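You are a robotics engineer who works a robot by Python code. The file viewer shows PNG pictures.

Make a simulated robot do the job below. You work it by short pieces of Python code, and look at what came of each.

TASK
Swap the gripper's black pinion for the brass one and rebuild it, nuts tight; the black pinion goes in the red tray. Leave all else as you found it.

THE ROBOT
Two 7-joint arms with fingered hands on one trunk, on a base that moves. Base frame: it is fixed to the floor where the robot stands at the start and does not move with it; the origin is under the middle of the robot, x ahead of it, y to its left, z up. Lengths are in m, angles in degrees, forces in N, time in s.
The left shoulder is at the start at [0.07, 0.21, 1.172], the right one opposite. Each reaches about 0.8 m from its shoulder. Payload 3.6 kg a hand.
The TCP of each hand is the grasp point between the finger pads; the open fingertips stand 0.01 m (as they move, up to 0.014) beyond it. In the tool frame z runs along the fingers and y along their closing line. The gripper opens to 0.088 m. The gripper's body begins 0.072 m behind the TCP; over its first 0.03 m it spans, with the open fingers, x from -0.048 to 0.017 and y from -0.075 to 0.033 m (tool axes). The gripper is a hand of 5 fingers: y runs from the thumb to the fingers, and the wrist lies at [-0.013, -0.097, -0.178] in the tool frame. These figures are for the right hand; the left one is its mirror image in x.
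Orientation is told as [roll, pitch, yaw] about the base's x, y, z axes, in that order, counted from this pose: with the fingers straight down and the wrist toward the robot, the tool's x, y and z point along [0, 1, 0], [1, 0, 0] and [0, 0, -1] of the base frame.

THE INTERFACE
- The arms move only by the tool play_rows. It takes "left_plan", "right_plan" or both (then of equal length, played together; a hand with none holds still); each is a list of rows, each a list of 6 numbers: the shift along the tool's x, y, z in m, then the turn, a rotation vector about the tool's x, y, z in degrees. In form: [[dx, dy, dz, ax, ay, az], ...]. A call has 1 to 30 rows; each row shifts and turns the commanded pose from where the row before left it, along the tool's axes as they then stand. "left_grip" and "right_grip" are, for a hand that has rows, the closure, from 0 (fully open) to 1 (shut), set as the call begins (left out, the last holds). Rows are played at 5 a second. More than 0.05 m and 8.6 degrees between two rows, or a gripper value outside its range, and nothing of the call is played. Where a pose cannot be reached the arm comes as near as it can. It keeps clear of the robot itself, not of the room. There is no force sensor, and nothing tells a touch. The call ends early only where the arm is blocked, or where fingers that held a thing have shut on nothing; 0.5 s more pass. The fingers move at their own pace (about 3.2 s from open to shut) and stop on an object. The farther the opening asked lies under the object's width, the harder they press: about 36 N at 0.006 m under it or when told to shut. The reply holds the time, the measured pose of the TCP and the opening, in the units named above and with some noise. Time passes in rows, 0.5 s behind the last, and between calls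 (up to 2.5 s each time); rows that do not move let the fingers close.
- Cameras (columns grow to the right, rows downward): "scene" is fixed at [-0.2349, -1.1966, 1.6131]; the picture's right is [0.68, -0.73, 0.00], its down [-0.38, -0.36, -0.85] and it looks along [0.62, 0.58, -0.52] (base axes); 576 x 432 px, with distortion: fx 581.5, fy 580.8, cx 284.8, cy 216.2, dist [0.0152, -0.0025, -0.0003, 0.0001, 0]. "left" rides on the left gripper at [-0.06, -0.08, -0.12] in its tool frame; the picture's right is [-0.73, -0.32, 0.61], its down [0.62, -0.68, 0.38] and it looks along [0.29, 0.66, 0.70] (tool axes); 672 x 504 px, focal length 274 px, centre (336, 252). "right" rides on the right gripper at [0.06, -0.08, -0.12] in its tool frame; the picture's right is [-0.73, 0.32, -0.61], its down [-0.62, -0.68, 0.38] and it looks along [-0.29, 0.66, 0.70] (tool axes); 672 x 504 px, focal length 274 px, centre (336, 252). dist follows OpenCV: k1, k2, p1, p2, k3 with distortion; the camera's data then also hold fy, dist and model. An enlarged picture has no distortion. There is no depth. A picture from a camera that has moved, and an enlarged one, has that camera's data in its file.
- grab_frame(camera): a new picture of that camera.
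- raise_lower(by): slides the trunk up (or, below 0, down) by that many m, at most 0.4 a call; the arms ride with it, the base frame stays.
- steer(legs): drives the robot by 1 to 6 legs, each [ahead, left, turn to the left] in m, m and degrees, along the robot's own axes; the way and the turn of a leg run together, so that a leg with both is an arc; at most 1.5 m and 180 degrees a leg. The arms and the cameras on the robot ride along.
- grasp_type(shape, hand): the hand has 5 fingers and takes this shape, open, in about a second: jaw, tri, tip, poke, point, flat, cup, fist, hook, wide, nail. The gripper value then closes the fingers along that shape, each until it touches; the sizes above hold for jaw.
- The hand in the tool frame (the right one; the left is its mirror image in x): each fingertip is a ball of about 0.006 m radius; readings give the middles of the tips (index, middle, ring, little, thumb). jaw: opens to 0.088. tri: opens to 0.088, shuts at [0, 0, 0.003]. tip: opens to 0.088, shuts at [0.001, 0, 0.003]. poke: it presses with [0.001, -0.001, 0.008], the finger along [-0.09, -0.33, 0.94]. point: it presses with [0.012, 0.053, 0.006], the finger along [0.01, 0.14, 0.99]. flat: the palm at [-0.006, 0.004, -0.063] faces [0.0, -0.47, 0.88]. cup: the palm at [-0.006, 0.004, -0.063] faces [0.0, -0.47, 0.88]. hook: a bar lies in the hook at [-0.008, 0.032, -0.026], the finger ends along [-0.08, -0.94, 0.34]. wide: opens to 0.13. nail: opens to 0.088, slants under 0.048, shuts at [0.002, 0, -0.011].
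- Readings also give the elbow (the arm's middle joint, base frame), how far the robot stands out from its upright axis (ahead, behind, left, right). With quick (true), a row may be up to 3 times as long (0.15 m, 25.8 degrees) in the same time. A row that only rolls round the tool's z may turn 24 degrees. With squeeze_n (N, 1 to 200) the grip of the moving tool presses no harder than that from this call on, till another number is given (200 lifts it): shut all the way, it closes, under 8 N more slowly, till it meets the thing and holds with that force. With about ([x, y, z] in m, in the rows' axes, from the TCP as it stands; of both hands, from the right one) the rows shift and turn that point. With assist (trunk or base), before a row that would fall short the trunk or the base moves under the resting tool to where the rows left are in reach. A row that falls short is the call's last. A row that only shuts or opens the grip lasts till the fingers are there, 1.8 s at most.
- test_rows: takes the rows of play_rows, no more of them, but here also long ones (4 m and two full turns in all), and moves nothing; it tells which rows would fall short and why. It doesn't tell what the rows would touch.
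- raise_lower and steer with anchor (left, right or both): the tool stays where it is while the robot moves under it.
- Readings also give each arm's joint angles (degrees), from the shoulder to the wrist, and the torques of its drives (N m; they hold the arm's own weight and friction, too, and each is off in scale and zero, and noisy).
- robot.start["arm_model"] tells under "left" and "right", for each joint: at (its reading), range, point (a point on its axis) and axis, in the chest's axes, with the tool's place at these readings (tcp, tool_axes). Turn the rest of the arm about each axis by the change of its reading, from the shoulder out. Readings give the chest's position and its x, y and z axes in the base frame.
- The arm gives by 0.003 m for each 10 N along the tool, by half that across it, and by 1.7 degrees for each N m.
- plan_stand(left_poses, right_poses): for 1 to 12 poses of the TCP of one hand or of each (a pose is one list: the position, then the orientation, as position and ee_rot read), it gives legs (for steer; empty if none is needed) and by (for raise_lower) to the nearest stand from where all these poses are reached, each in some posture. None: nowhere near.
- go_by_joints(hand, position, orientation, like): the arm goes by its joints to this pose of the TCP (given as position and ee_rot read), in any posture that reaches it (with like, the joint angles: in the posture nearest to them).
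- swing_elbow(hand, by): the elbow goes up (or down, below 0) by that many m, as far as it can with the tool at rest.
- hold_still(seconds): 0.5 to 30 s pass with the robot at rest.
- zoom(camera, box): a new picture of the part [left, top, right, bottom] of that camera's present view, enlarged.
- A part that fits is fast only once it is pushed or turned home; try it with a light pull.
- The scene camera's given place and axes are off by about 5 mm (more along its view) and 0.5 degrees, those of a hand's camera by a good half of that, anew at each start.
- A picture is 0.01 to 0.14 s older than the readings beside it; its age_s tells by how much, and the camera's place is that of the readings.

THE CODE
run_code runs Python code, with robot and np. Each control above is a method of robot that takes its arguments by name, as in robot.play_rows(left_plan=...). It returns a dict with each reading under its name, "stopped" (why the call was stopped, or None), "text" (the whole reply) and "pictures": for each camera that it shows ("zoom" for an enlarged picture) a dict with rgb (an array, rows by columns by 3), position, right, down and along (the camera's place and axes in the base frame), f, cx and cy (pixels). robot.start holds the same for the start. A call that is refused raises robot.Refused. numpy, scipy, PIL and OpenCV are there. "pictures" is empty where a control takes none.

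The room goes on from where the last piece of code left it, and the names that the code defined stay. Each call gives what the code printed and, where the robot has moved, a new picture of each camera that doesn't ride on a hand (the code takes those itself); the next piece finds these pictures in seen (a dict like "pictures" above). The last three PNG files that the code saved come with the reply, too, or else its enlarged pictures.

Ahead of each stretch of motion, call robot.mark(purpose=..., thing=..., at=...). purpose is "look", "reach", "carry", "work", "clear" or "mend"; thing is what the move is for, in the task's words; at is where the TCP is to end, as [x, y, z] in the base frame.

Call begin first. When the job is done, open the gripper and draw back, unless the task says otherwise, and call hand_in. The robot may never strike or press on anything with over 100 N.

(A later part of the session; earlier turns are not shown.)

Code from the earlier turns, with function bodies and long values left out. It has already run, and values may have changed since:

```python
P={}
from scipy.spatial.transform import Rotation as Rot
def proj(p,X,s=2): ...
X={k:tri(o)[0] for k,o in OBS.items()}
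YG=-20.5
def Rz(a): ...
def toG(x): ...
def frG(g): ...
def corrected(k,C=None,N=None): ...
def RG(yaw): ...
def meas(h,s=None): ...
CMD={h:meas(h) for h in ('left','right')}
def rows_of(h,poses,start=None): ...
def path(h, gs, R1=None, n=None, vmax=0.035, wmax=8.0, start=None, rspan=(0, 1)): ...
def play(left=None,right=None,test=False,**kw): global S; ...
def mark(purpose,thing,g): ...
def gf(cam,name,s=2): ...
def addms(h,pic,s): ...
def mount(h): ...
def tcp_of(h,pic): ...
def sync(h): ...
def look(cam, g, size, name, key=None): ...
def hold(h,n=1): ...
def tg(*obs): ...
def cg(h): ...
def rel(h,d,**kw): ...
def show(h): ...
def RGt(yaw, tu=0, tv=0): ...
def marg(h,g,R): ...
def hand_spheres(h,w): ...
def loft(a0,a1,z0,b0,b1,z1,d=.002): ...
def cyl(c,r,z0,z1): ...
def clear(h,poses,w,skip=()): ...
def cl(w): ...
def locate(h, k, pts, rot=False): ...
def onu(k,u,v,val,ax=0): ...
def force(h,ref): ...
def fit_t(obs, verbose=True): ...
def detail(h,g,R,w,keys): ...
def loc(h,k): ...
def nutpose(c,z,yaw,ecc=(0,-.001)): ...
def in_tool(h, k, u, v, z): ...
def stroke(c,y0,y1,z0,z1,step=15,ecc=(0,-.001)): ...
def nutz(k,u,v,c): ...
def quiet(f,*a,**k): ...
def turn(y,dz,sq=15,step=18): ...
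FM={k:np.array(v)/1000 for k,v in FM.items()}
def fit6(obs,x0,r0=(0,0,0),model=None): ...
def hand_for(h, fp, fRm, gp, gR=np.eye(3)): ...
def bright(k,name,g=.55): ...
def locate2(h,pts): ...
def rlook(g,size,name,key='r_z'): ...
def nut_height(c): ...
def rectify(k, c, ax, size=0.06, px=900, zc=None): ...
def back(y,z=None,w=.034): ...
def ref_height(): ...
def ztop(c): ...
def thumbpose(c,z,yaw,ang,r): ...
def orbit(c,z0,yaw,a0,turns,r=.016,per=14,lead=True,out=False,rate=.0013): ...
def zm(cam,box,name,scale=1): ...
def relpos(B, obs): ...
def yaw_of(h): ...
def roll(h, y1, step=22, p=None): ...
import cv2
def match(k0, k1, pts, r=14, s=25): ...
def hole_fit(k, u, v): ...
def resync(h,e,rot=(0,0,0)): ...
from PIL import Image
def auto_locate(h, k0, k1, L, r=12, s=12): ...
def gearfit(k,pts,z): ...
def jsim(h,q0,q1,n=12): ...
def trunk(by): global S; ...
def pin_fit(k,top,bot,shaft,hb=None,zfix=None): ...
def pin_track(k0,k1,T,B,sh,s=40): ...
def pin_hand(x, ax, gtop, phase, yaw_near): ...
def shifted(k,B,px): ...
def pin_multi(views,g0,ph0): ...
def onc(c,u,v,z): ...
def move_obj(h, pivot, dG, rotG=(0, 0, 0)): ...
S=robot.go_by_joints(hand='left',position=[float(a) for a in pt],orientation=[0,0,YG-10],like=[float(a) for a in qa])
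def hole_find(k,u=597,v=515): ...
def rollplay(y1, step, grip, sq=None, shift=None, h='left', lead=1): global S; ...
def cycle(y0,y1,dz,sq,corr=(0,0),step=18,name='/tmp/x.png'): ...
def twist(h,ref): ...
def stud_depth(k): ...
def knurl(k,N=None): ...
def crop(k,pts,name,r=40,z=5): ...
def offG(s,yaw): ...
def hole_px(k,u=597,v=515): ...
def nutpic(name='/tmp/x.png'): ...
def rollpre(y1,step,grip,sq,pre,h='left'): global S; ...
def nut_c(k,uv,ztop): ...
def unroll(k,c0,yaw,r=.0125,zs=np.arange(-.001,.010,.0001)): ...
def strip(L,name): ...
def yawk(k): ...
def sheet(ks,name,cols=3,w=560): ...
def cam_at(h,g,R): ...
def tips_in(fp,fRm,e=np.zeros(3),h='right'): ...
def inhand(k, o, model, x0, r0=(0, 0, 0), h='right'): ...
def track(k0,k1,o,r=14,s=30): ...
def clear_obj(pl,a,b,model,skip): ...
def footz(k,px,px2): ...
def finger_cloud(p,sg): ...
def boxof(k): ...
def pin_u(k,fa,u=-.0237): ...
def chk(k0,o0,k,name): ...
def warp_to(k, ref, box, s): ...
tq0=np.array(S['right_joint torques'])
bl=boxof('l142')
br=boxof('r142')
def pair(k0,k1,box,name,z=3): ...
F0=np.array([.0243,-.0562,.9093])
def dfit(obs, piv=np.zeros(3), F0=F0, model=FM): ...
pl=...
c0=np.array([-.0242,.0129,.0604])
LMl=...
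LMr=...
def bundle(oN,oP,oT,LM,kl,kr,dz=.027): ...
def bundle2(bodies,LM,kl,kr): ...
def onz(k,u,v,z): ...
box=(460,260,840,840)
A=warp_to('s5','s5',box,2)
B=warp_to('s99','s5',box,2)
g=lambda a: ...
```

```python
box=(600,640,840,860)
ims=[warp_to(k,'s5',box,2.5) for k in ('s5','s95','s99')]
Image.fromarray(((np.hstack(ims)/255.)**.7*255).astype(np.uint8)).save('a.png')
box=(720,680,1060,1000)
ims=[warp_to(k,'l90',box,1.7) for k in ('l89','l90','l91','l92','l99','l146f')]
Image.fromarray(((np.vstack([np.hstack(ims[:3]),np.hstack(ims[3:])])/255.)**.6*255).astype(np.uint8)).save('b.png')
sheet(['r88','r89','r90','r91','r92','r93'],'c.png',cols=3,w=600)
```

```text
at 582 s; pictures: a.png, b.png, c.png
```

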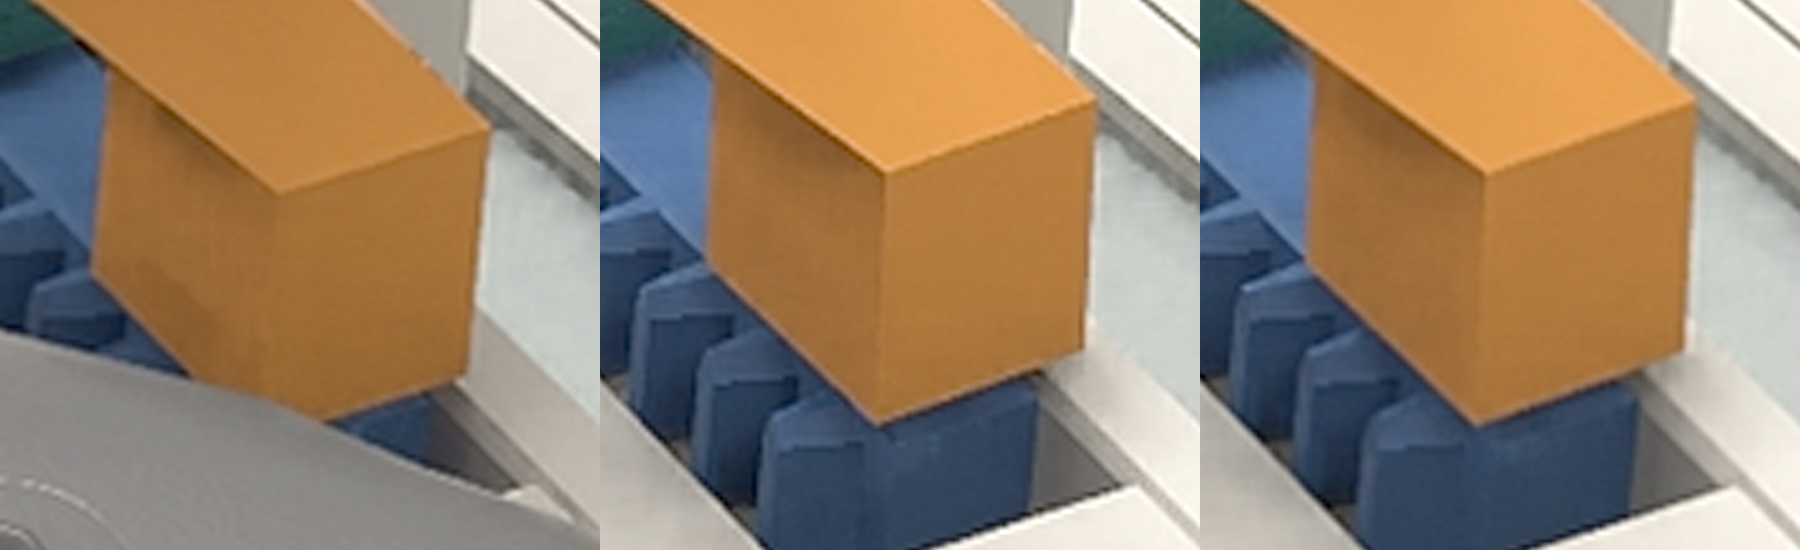

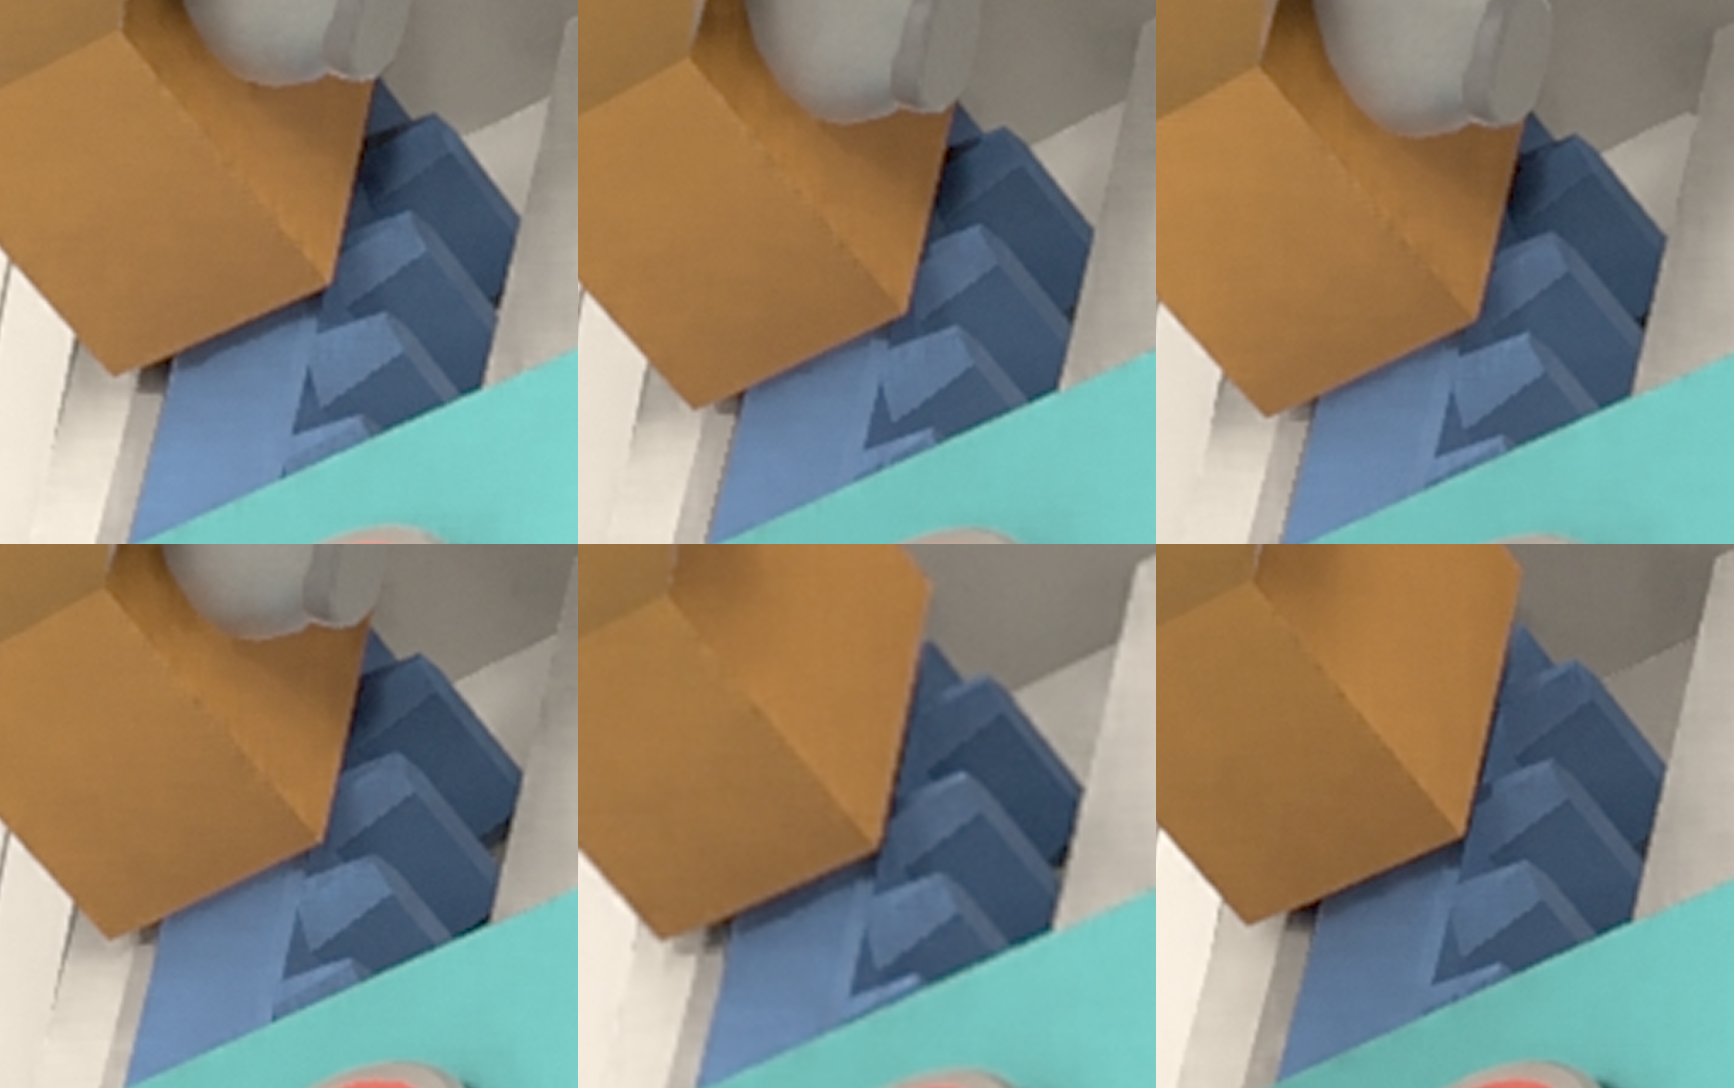

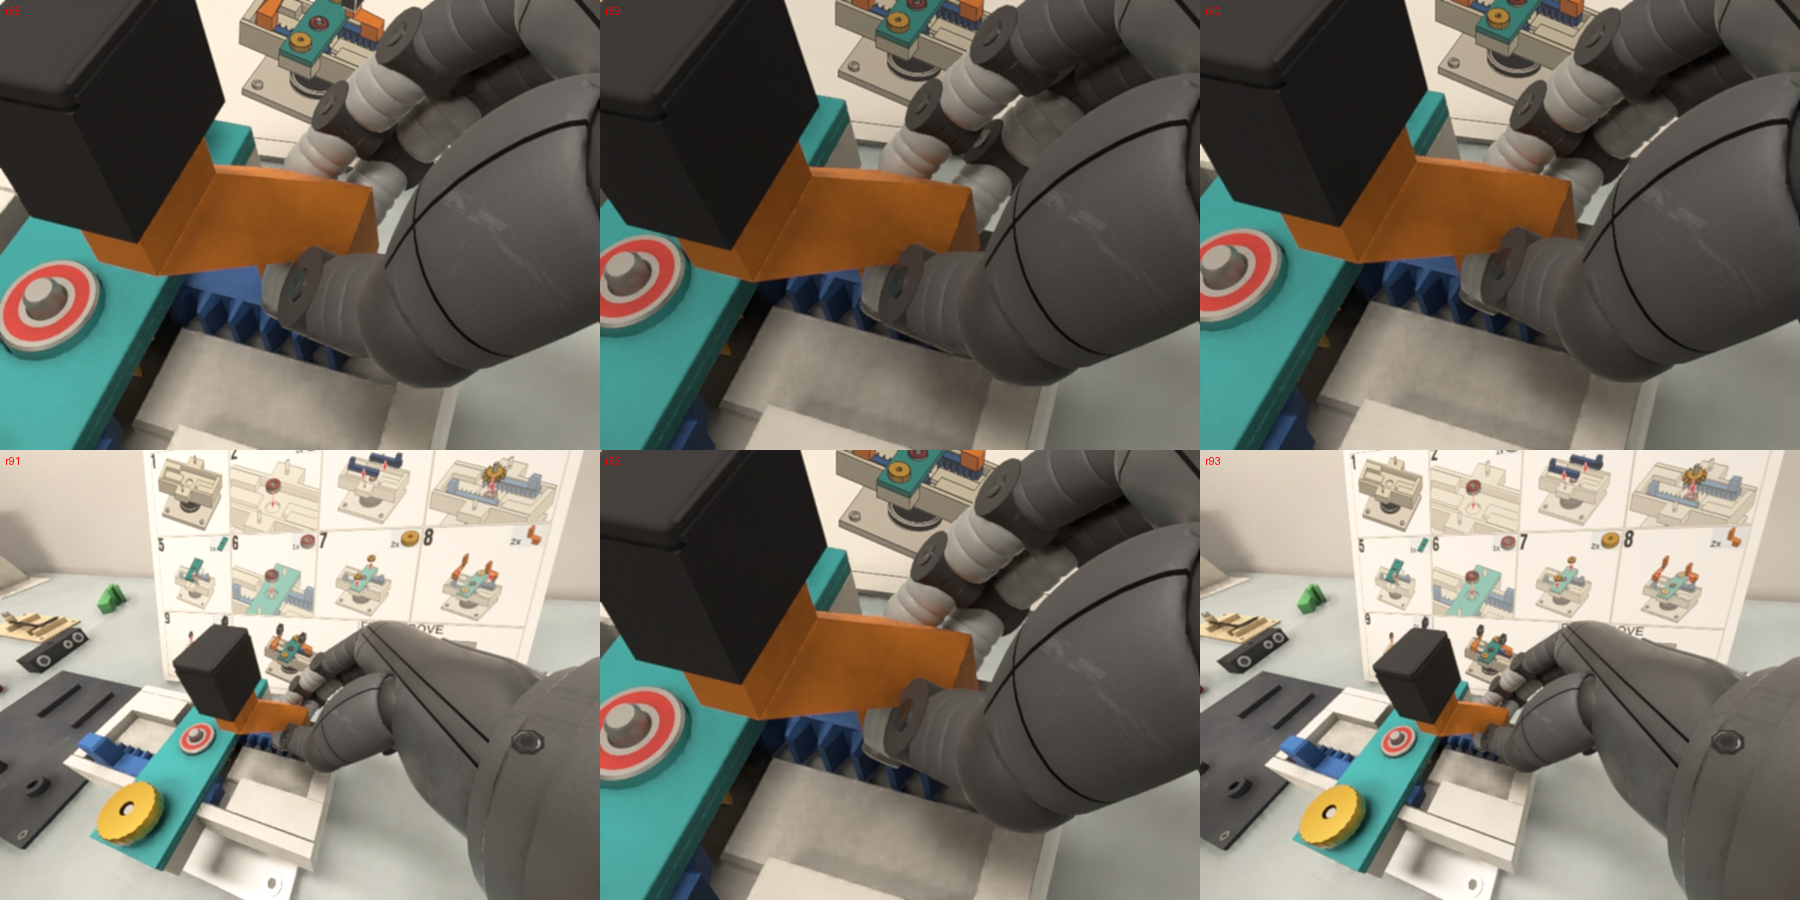

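```python
box=(50,20,440,460)
A=warp_to('s5','s5',box,2); B=warp_to('s148','s5',box,2)
Image.fromarray(np.hstack([A,(((np.dstack([g(A),g(B),g(B)])/255.)**.6)*255).astype(np.uint8)])).save('a.png')
ks=list(globals().keys())
for k in ks[-130:]:
    v=globals()[k]
    if isinstance(v,np.ndarray) and v.shape==(3,): print(k,np.round(v*1000,1))
    elif isinstance(v,np.ndarray) and v.shape==(3,3): print(k,'R',np.round(Rz(YG).T@v,2).T.tolist())
    else: print(k,type(v).__name__,end='; ')
```

```text
[[-0.6623  0.3502  0.6623]
 [ 0.2476  0.9367 -0.2476]
 [-0.7071  0.     -0.7071]]
unroll function; ims list; c0 [-24.2  12.9  60.4]
strip function; tq1 ndarray; tq_t ndarray; yawk function; ImageDraw module; y0 int; dd int; uu float64; vv float64; sheet function; cam_at function; obs2 list; fp2 [  81.7 -320.8  825.9]
fR2 R [[0.93, 0.36, 0.07], [-0.35, 0.93, -0.05], [-0.09, 0.02, 1.0]]
obs1 list; FML dict; fp1 [  79.7 -236.   826.2]
fR1 R [[0.94, 0.35, -0.07], [-0.35, 0.94, 0.01], [0.06, 0.02, 1.0]]
offR [ 1.  -1.8 15.2]
G2 [  81.6 -321.9  841.2]
pre2 [  81.6 -343.9  850.2]
WL [-80. 185. 965.]
plR list; plL list; bx list; LR80 list; o81 list; e2 [ 0.4 -1.3  0.2]
tR [ 24.6 -57.3 908.7]
tL [-24.1  54.4 908.7]
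tRt [ 23.8 -56.9 929.8]
tLt [-24.5  55.4 929.3]
o82 list; tips_in function; BOXR list; inhand function; track function; o84 list; TR_ [ 24.3 -57.2 909.3]
TL_ [-24.   53.8 909.3]
o85 list; b0 R [[0.94, 0.33, -0.0], [-0.33, 0.94, 0.02], [0.01, -0.01, 1.0]]
gH [-26.8  56.  950.7]
RH R [[-0.7, -0.01, -0.71], [-0.01, 1.0, -0.01], [0.71, -0.0, -0.7]]
clear_obj function; tqR ndarray; o86 list; ta float; tb float; TB [ 24.4 -57.3 908.7]
LR87 list; ol list; os_ list; fa [-23.4  53.1 909.7]
fb R [[0.94, 0.34, -0.01], [-0.34, 0.94, -0.0], [0.01, 0.01, 1.0]]
gHome [-26.3  56.  923.7]
o88 list; footz function; o89 list; FP list; o90 list; finger_cloud function; offL2 [-2.2  1.  13.8]
G1 [  78.5 -235.1  840.1]
pre1 [  62.5 -235.1  858.1]
gN_ [ 26.2 -58.8 924.3]
o95 list; o96 list; boxof function; BOXL list; o98 list; o99 list; cp list; sl ndarray; cl_ ndarray; sr ndarray; LR101 list; TBL [-24.2  54.4 908.7]
off tuple; o100 list; o102 list; o104 list; o106 list; o108 list; fa8 [-23.4  53.1 913.1]
fb8 R [[0.92, 0.38, -0.03], [-0.38, 0.92, -0.03], [0.02, 0.04, 1.0]]
er [-1070.7   907.9   989.9]
rr [-326.7 -111.2  -27.3]
LR105 list; o110 list; o112 list; o114 list; pin_u function; o116 list; o118 list; o120 list; o122 list; zN float64; o124 list; chk function; o130 list; warp_to function; RP R [[-1.0, 0.0, 0.0], [0.0, 1.0, 0.0], [0.0, 0.0, -1.0]]
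LR140 list; bl list; br list; ptsR list; ptsL list; pair function; F0 [ 24.3 -56.2 909.3]
dfit function; obsF list; obsP list; oN list; oP list; RPd R [[0.94, 0.34, 0.03], [-0.33, 0.94, -0.03], [-0.04, 0.02, 1.0]]
LMl list; LMr list; FM2 dict; bundle function; oT list; xb ndarray; oR list; oL list; FL0 [-23.6  53.1 909.6]
bundle2 function; oT2 list;
at 582 s; pictures: a.png
```

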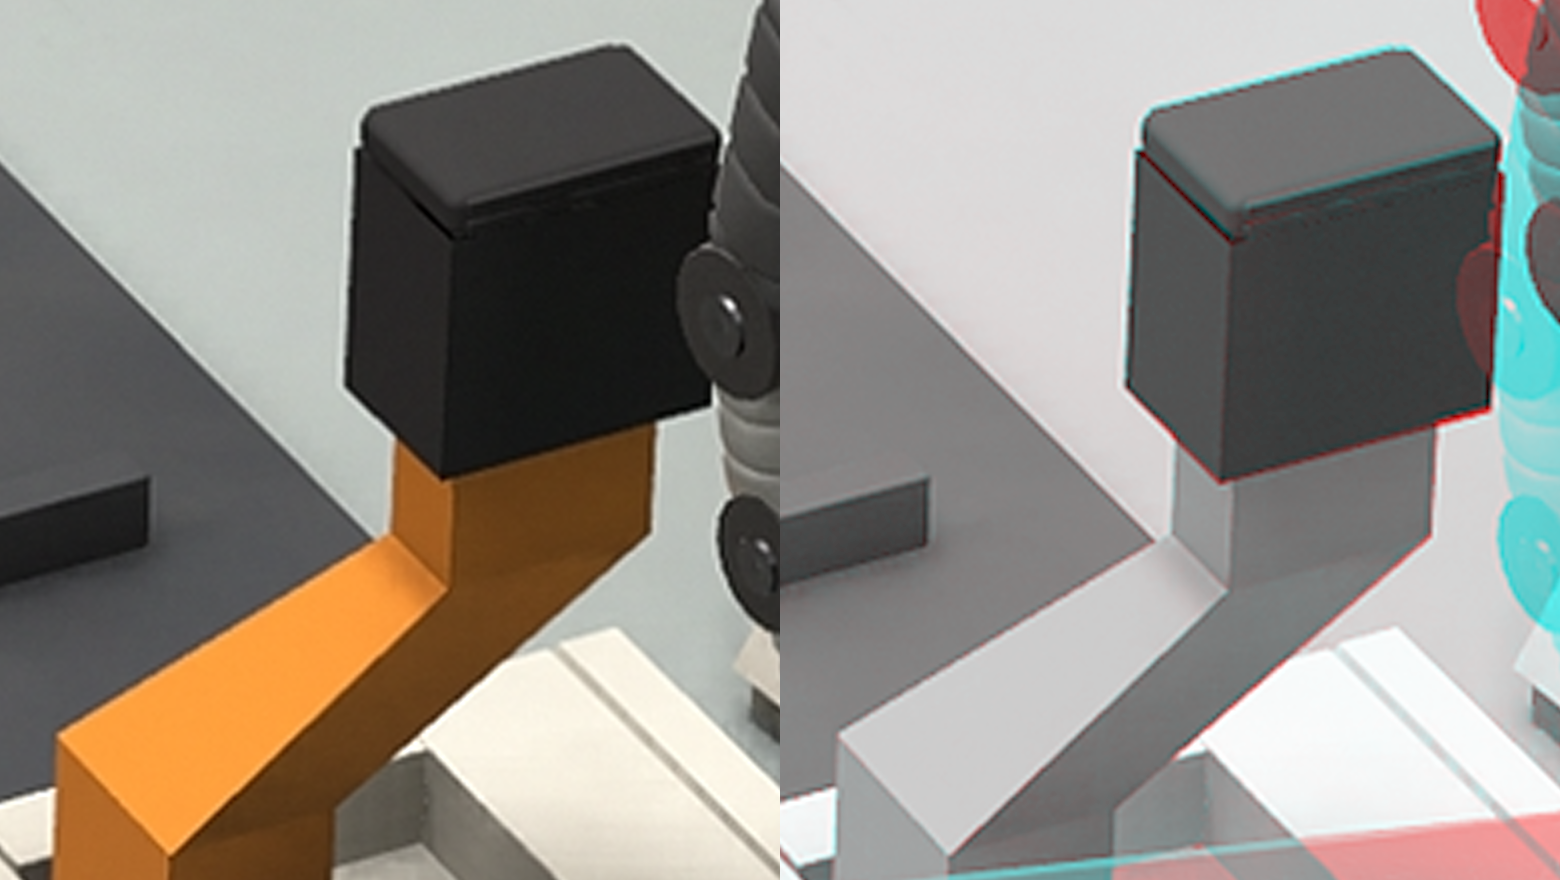

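```python
mouth=np.array([-.0005,-.04205,.9984]); rotP=np.array([1.0,1.6,-.4])
steps=[((-.001,.0006,-.002),.1),((-.0012,.0007,-.006),.2),((-.0007,.0002,-.012),.45),((0,-.0006,-.019),.75),((.0005,-.0012,-.024),.95),((.0006,-.00135,-.0265),1)]
plan=[move_obj('right',mouth,d,rotP*s) for d,s in steps]
mark('mend','right finger pad',toG(plan[-1][0]))
play(right=plan)
P['l150']=zm('left',bl,'a.png',2); P['r150']=zm('right',br,'b.png',2); P['l150f']=zm('left',boxof('l144'),'c.png',2); P['r150f']=zm('right',boxof('r144'),None,2)
force('right',tq0); print(S['right_fingertips']); tq2=np.array(S['right_joint torques'])
for p,x in zip(pl,match('l142','l150',pl,r=12,s=70)): print('L',p,np.round(np.array(x[:2])-p,1),x[2])
```

```text
right cmd [  1.1 -41.3 987.5] [ 1.6 -1.  89.6] err tcp [ 0.2 -0.3  0.6] cam [ 0.1 -0.2  0.2] rot [-0. -0. -0.] w 0.0128 
   q [90, 28, -92, 93, 110, -55, -31] tq [14.25, -0.25, 5.66, -0.41, 0.25, 0.42, 0.01] t 583.5 None [160.0, -50.0]
hand pushes with [-0.4  0.6 -0.4] N
[[0.008, 0.0118, 0.0026], [-0.0067, 0.0119, 0.0027], [-0.0213, -0.0052, -0.054], [-0.0303, -0.0058, -0.0575], [-0.0002, -0.0131, 0.0023]]
L (849, 388) [-19. -18.] 1.0
L (815, 534) [-24.  -19.5] 0.98
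L (579, 671) [-17.  -17.5] 0.98
L (914, 568) [-12.  -6.] 1.0
L (720, 750) [-10.   -5.5] 1.0
L (1013, 913) [ 6.  -0.5] 0.98
L (736, 982) [ 1. -1.] 0.95
L (656, 132) [-24. -20.] 0.88
L (1281, 150) [-0.5  0. ] 1.0
L (1252, 612) [-0.5  0. ] 1.0
L (243, 776) [0. 0.] 1.0
L (472, 815) [-0.5  0. ] 0.99
at 584 s; pictures: scene, a.png, b.png, c.png
```

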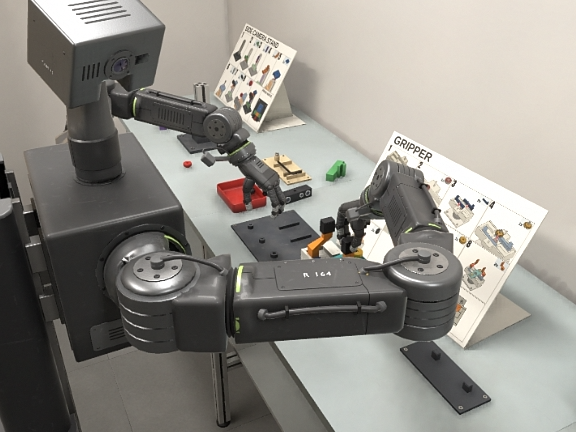

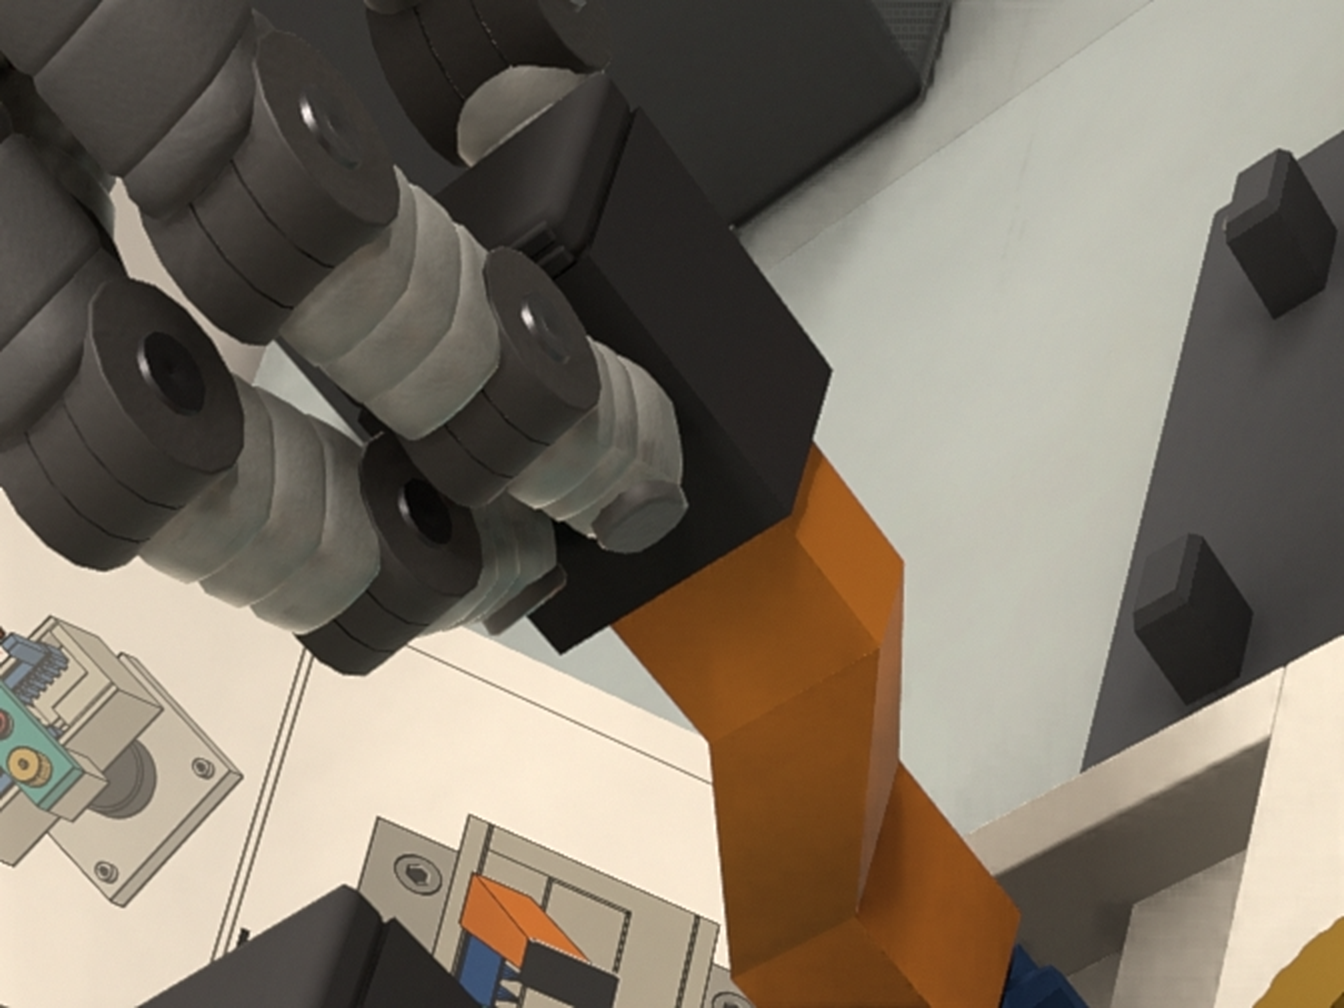

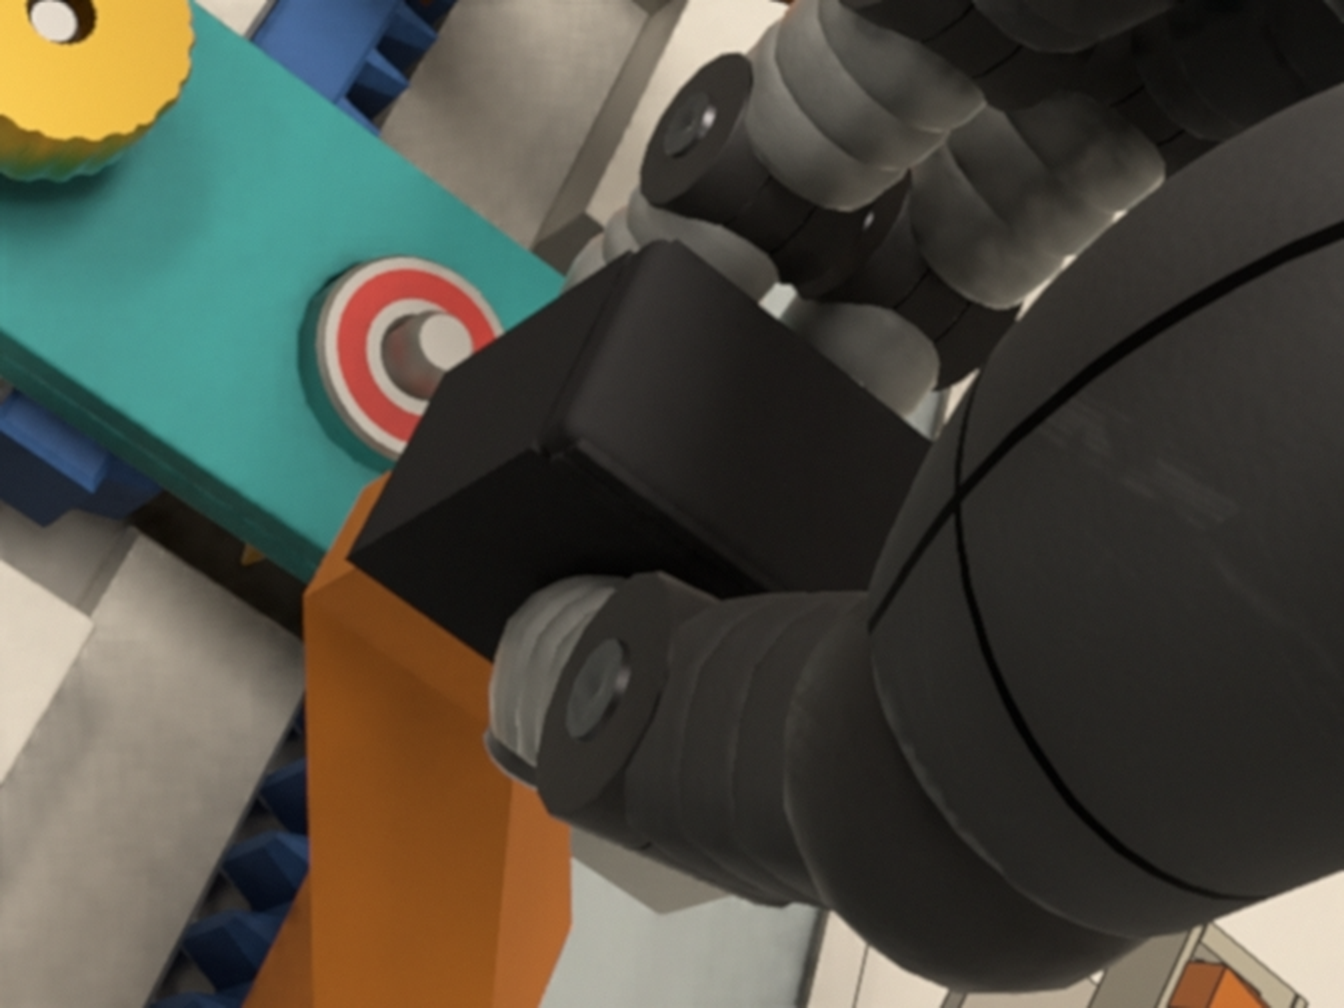

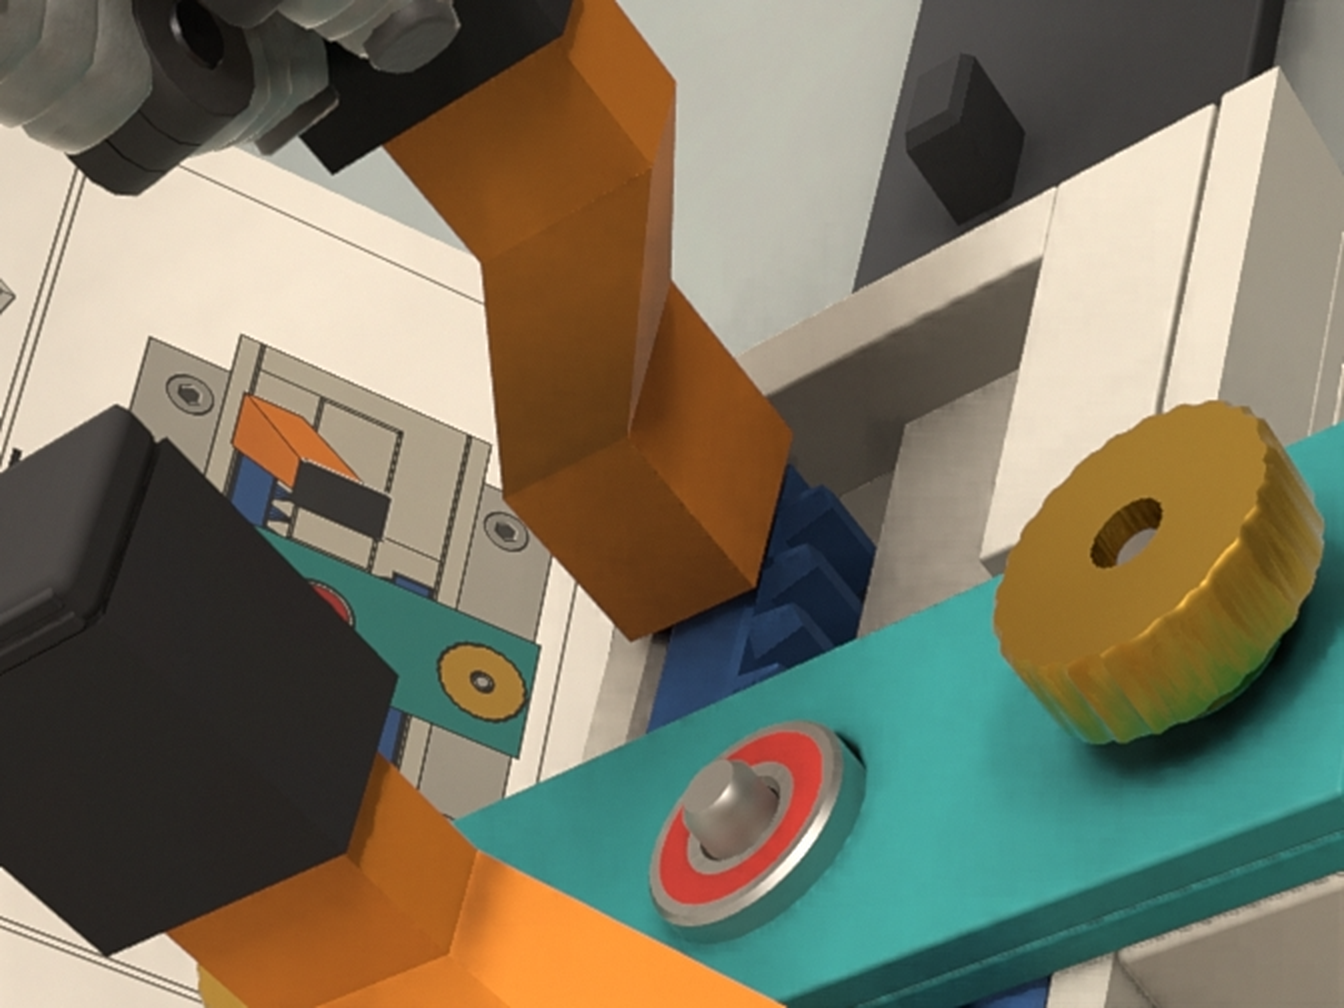

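```python
P['r151']=gf('right','/tmp/x.png'); P['l151']=gf('left','/tmp/x.png')
def lm_track(k0,k1,L,r=12,s=40):
    out=[]
    for k,n,u,v in L:
        if k!=k0: continue
        pu,pv=proj(corrected(k1),X[n])-proj(corrected(k0),X[n])
        x=match(k0,k1,[(u,v)],r,int(max(abs(pu),abs(pv)))+15)[0]
        if x[2]>.85: out.append((k1,n,x[0],x[1]))
    return out
LM2=lm_track('l147','l151',LMl)+lm_track('l146f','l150f',LMl)+lm_track('r147','r151',LMr)+[('r150','shaft',446,342)]
print(LM2)
Image.fromarray(P['r150f']['rgb']).resize((1344,1008),Image.LANCZOS).save('a.png')
```

```text
[('l151', 'mat_nr', 867.5, 635.0), ('l151', 'mat_fl', 537.5, 973.5), ('l151', 'peg2', 769.5, 849.0), ('l151', 'b_nl', 814.0, 439.0), ('l151', 'b_nr', 832.0, 285.0), ('l150f', 'nutN', 1127.0, 532.5), ('l150f', 'shaft', 707.0, 786.0), ('r151', 'nutN', 506.0, 491.0), ('r151', 'b_nr', 357.5, 676.5), ('r151', 'h_nl', 594.5, 411.0), ('r151', 'mat_nr', 527.5, 368.5), ('r150', 'shaft', 446, 342)]
at 584 s; pictures: x.png, a.png
```

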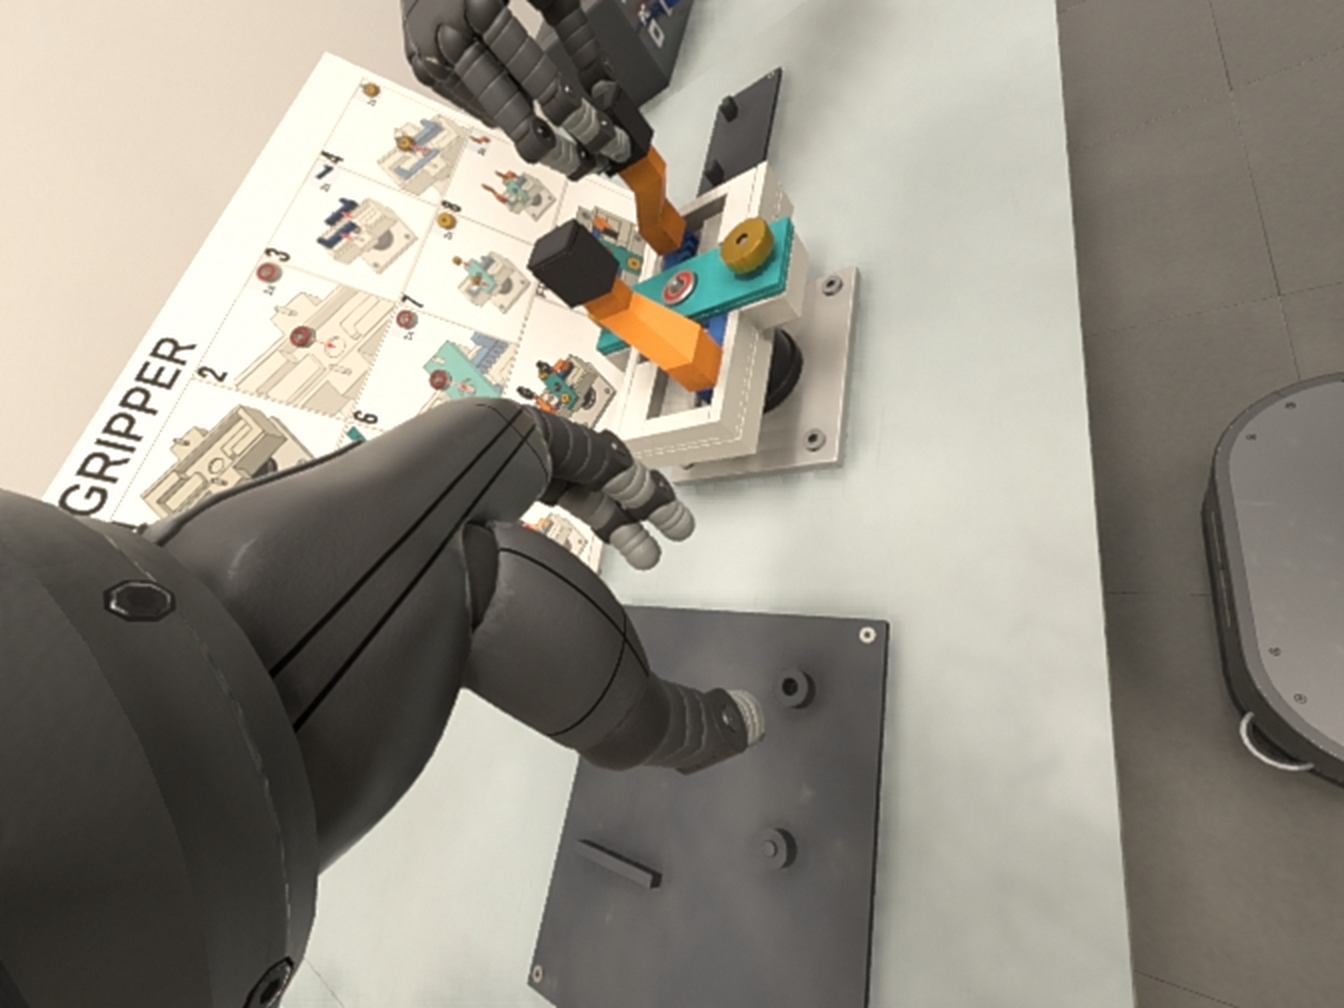

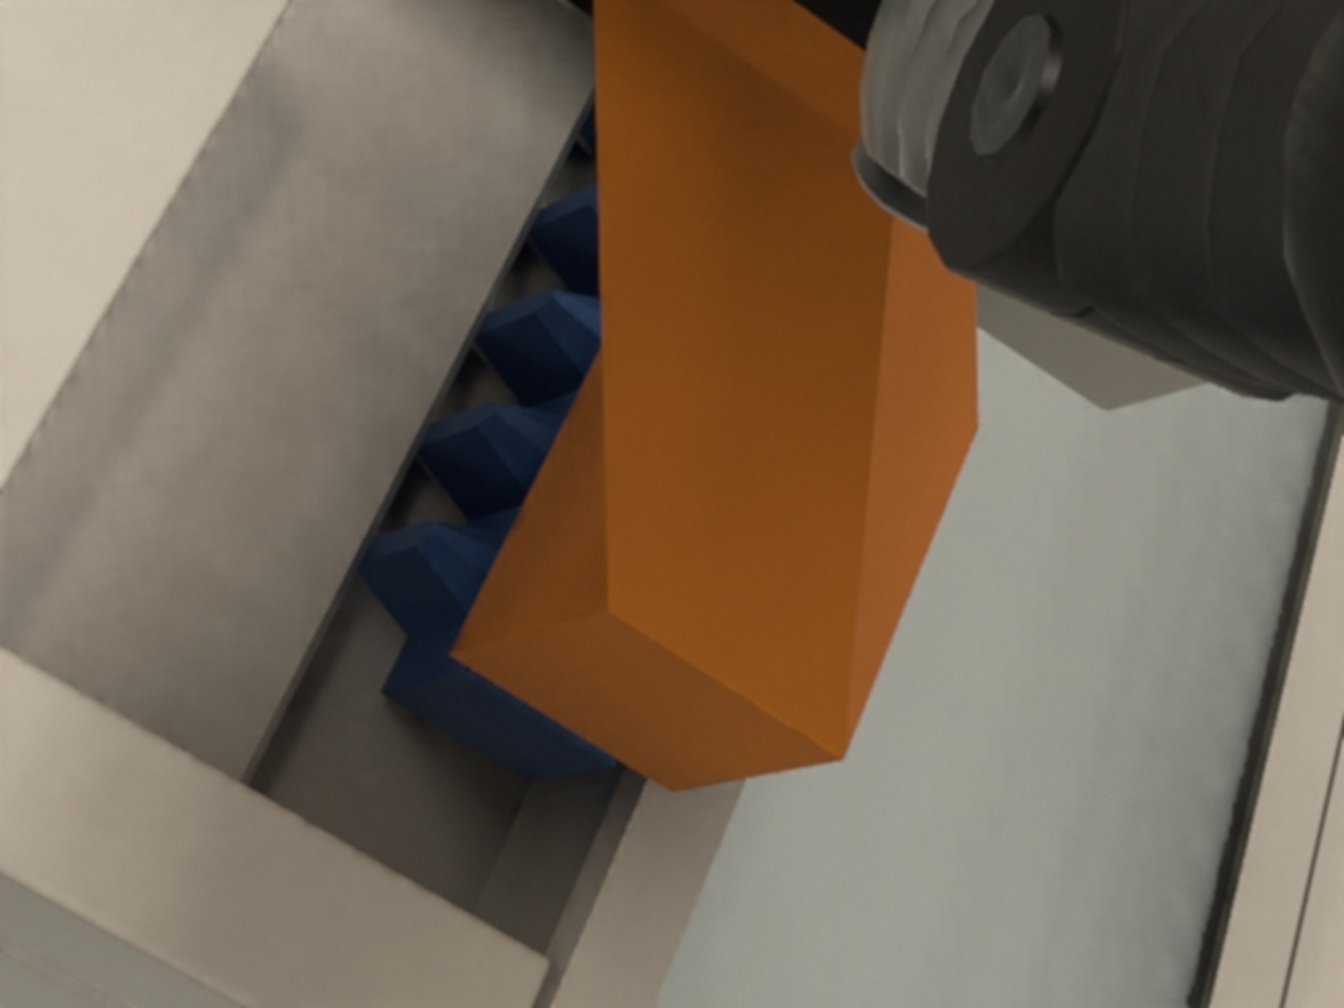

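```python
oR2=[('l150','n--',903,562),('l150','n++',710,744),('r150','n--',303,599),('r150','n-+',361,488),('l150f','f++0',631,641),('l150f','f-+0',756,588),('l150f','f--0',793,433),('l150f','f-+1',628,435),('l150f','f++1',505,498),
 ('r150f','f--0',450,656),('r150f','f+-0',671,792),('r150f','f+-1',844,760),('r150f','f--1',609,610),('r150f','f++1',978,428)]
oP2=[('l150','p--0',831,370),('l150','p++0',562,654),('l150','p--1',637,108),('r150','p--0',347,557),('r150','p-+0',445,373),('r150','p--1',537,447)]
xb=bundle2([(oR2,FM,F0),(oP2,FM,F0+[0,0,.002])],LM2,'l151','r151')
for i in (0,1): print(np.round((xb[12+6*i:15+6*i]+Rot.from_rotvec(xb[15+6*i:18+6*i]).apply(c0))*1000,1))
```

```text
cams [-0.27 -0.42  0.31 -0.1  -0.14  0.05  0.44  0.25 -0.41 -0.07  0.04  0.04]
body 0 [ 24.5 -56.4 910.5] [-0.52 -0.52 -1.07]
body 1 [ 25.  -55.6 910.8] [ 0.12 -0.48 -0.61]
res [0.  0.1 0.1 0.2 0.3 0.  0.4 0.2 0.2 0.5 0.3 0.3 0.3 0.2 0.2 0.2 0.2 0.3 0.2 0.2 0.1 0.3 0.1 0.2 0.3 0.3 0.4 0.1 0.6 0.  0.1 0.1]
[  0.  -42.5 970.5]
[  0.4 -42.6 971.1]
at 584 s; pictures: none, as the robot has not moved
```

```python
gS=cg('right')+np.array([-.0001,-.0006,-.002]); RS=CMD['right'][1]
g4=gS+np.array([0,0,-.0055])
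mark('work','right finger pad',g4)
play(right=[(frG(gS+[0,0,dz]),RS) for dz in (0,-.002,-.004,-.0055)],right_grip=1,squeeze_n=13)
def padlook(n):
    P['l%d'%n]=zm('left',bl,'a.png',2); P['r%d'%n]=zm('right',br,'b.png',2); P['l%df'%n]=zm('left',boxof('l144'),'c.png',2); P['r%df'%n]=zm('right',boxof('r144'),None,2)
    force('right',tq2); print(S['right_fingertips'])
    print(' '.join('%s:%s'%(nm,np.round(np.array(x[:2])-p,1)) for nm,p,x in zip(['p--0','p-+0','p++0','n--','n++','f--0','f++1','p--1','bg','bg','bg','bg'],pl,match('l142','l%d'%n,pl,r=12,s=70))))
padlook(152)
```

```text
right cmd [  1.  -41.9 980. ] [ 1.6 -1.  89.6] err tcp [-1.4 -0.3  4.5] cam [-0.7  0.9  4.6] rot [ 0.  -0.1  0.1] w 0.0126 
   q [90, 28, -92, 93, 109, -55, -31] tq [10.1, -0.11, 2.28, -1.12, -0.54, -0.11, -0.17] t 584.6 None [160.0, -50.0]
hand pushes with [ 1.8  0.3 -9.6] N
[[0.007, 0.0108, 0.0023], [-0.0078, 0.011, 0.003], [-0.021, -0.0038, -0.055], [-0.0306, -0.0042, -0.0583], [-0.0002, -0.0131, 0.0023]]
p--0:[1. 9.] p-+0:[-3.5  5.5] p++0:[0.5 2.5] n--:[-0.5 13. ] n++:[-0.5  9. ] f--0:[ 5. 18.] f++1:[ 3. 14.] p--1:[3. 7.] bg:[-3.5  5.5] bg:[-3.   5.5] bg:[-1.5  6. ] bg:[-1.5  5.5]
at 585 s; pictures: scene, a.png, b.png, c.png
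```

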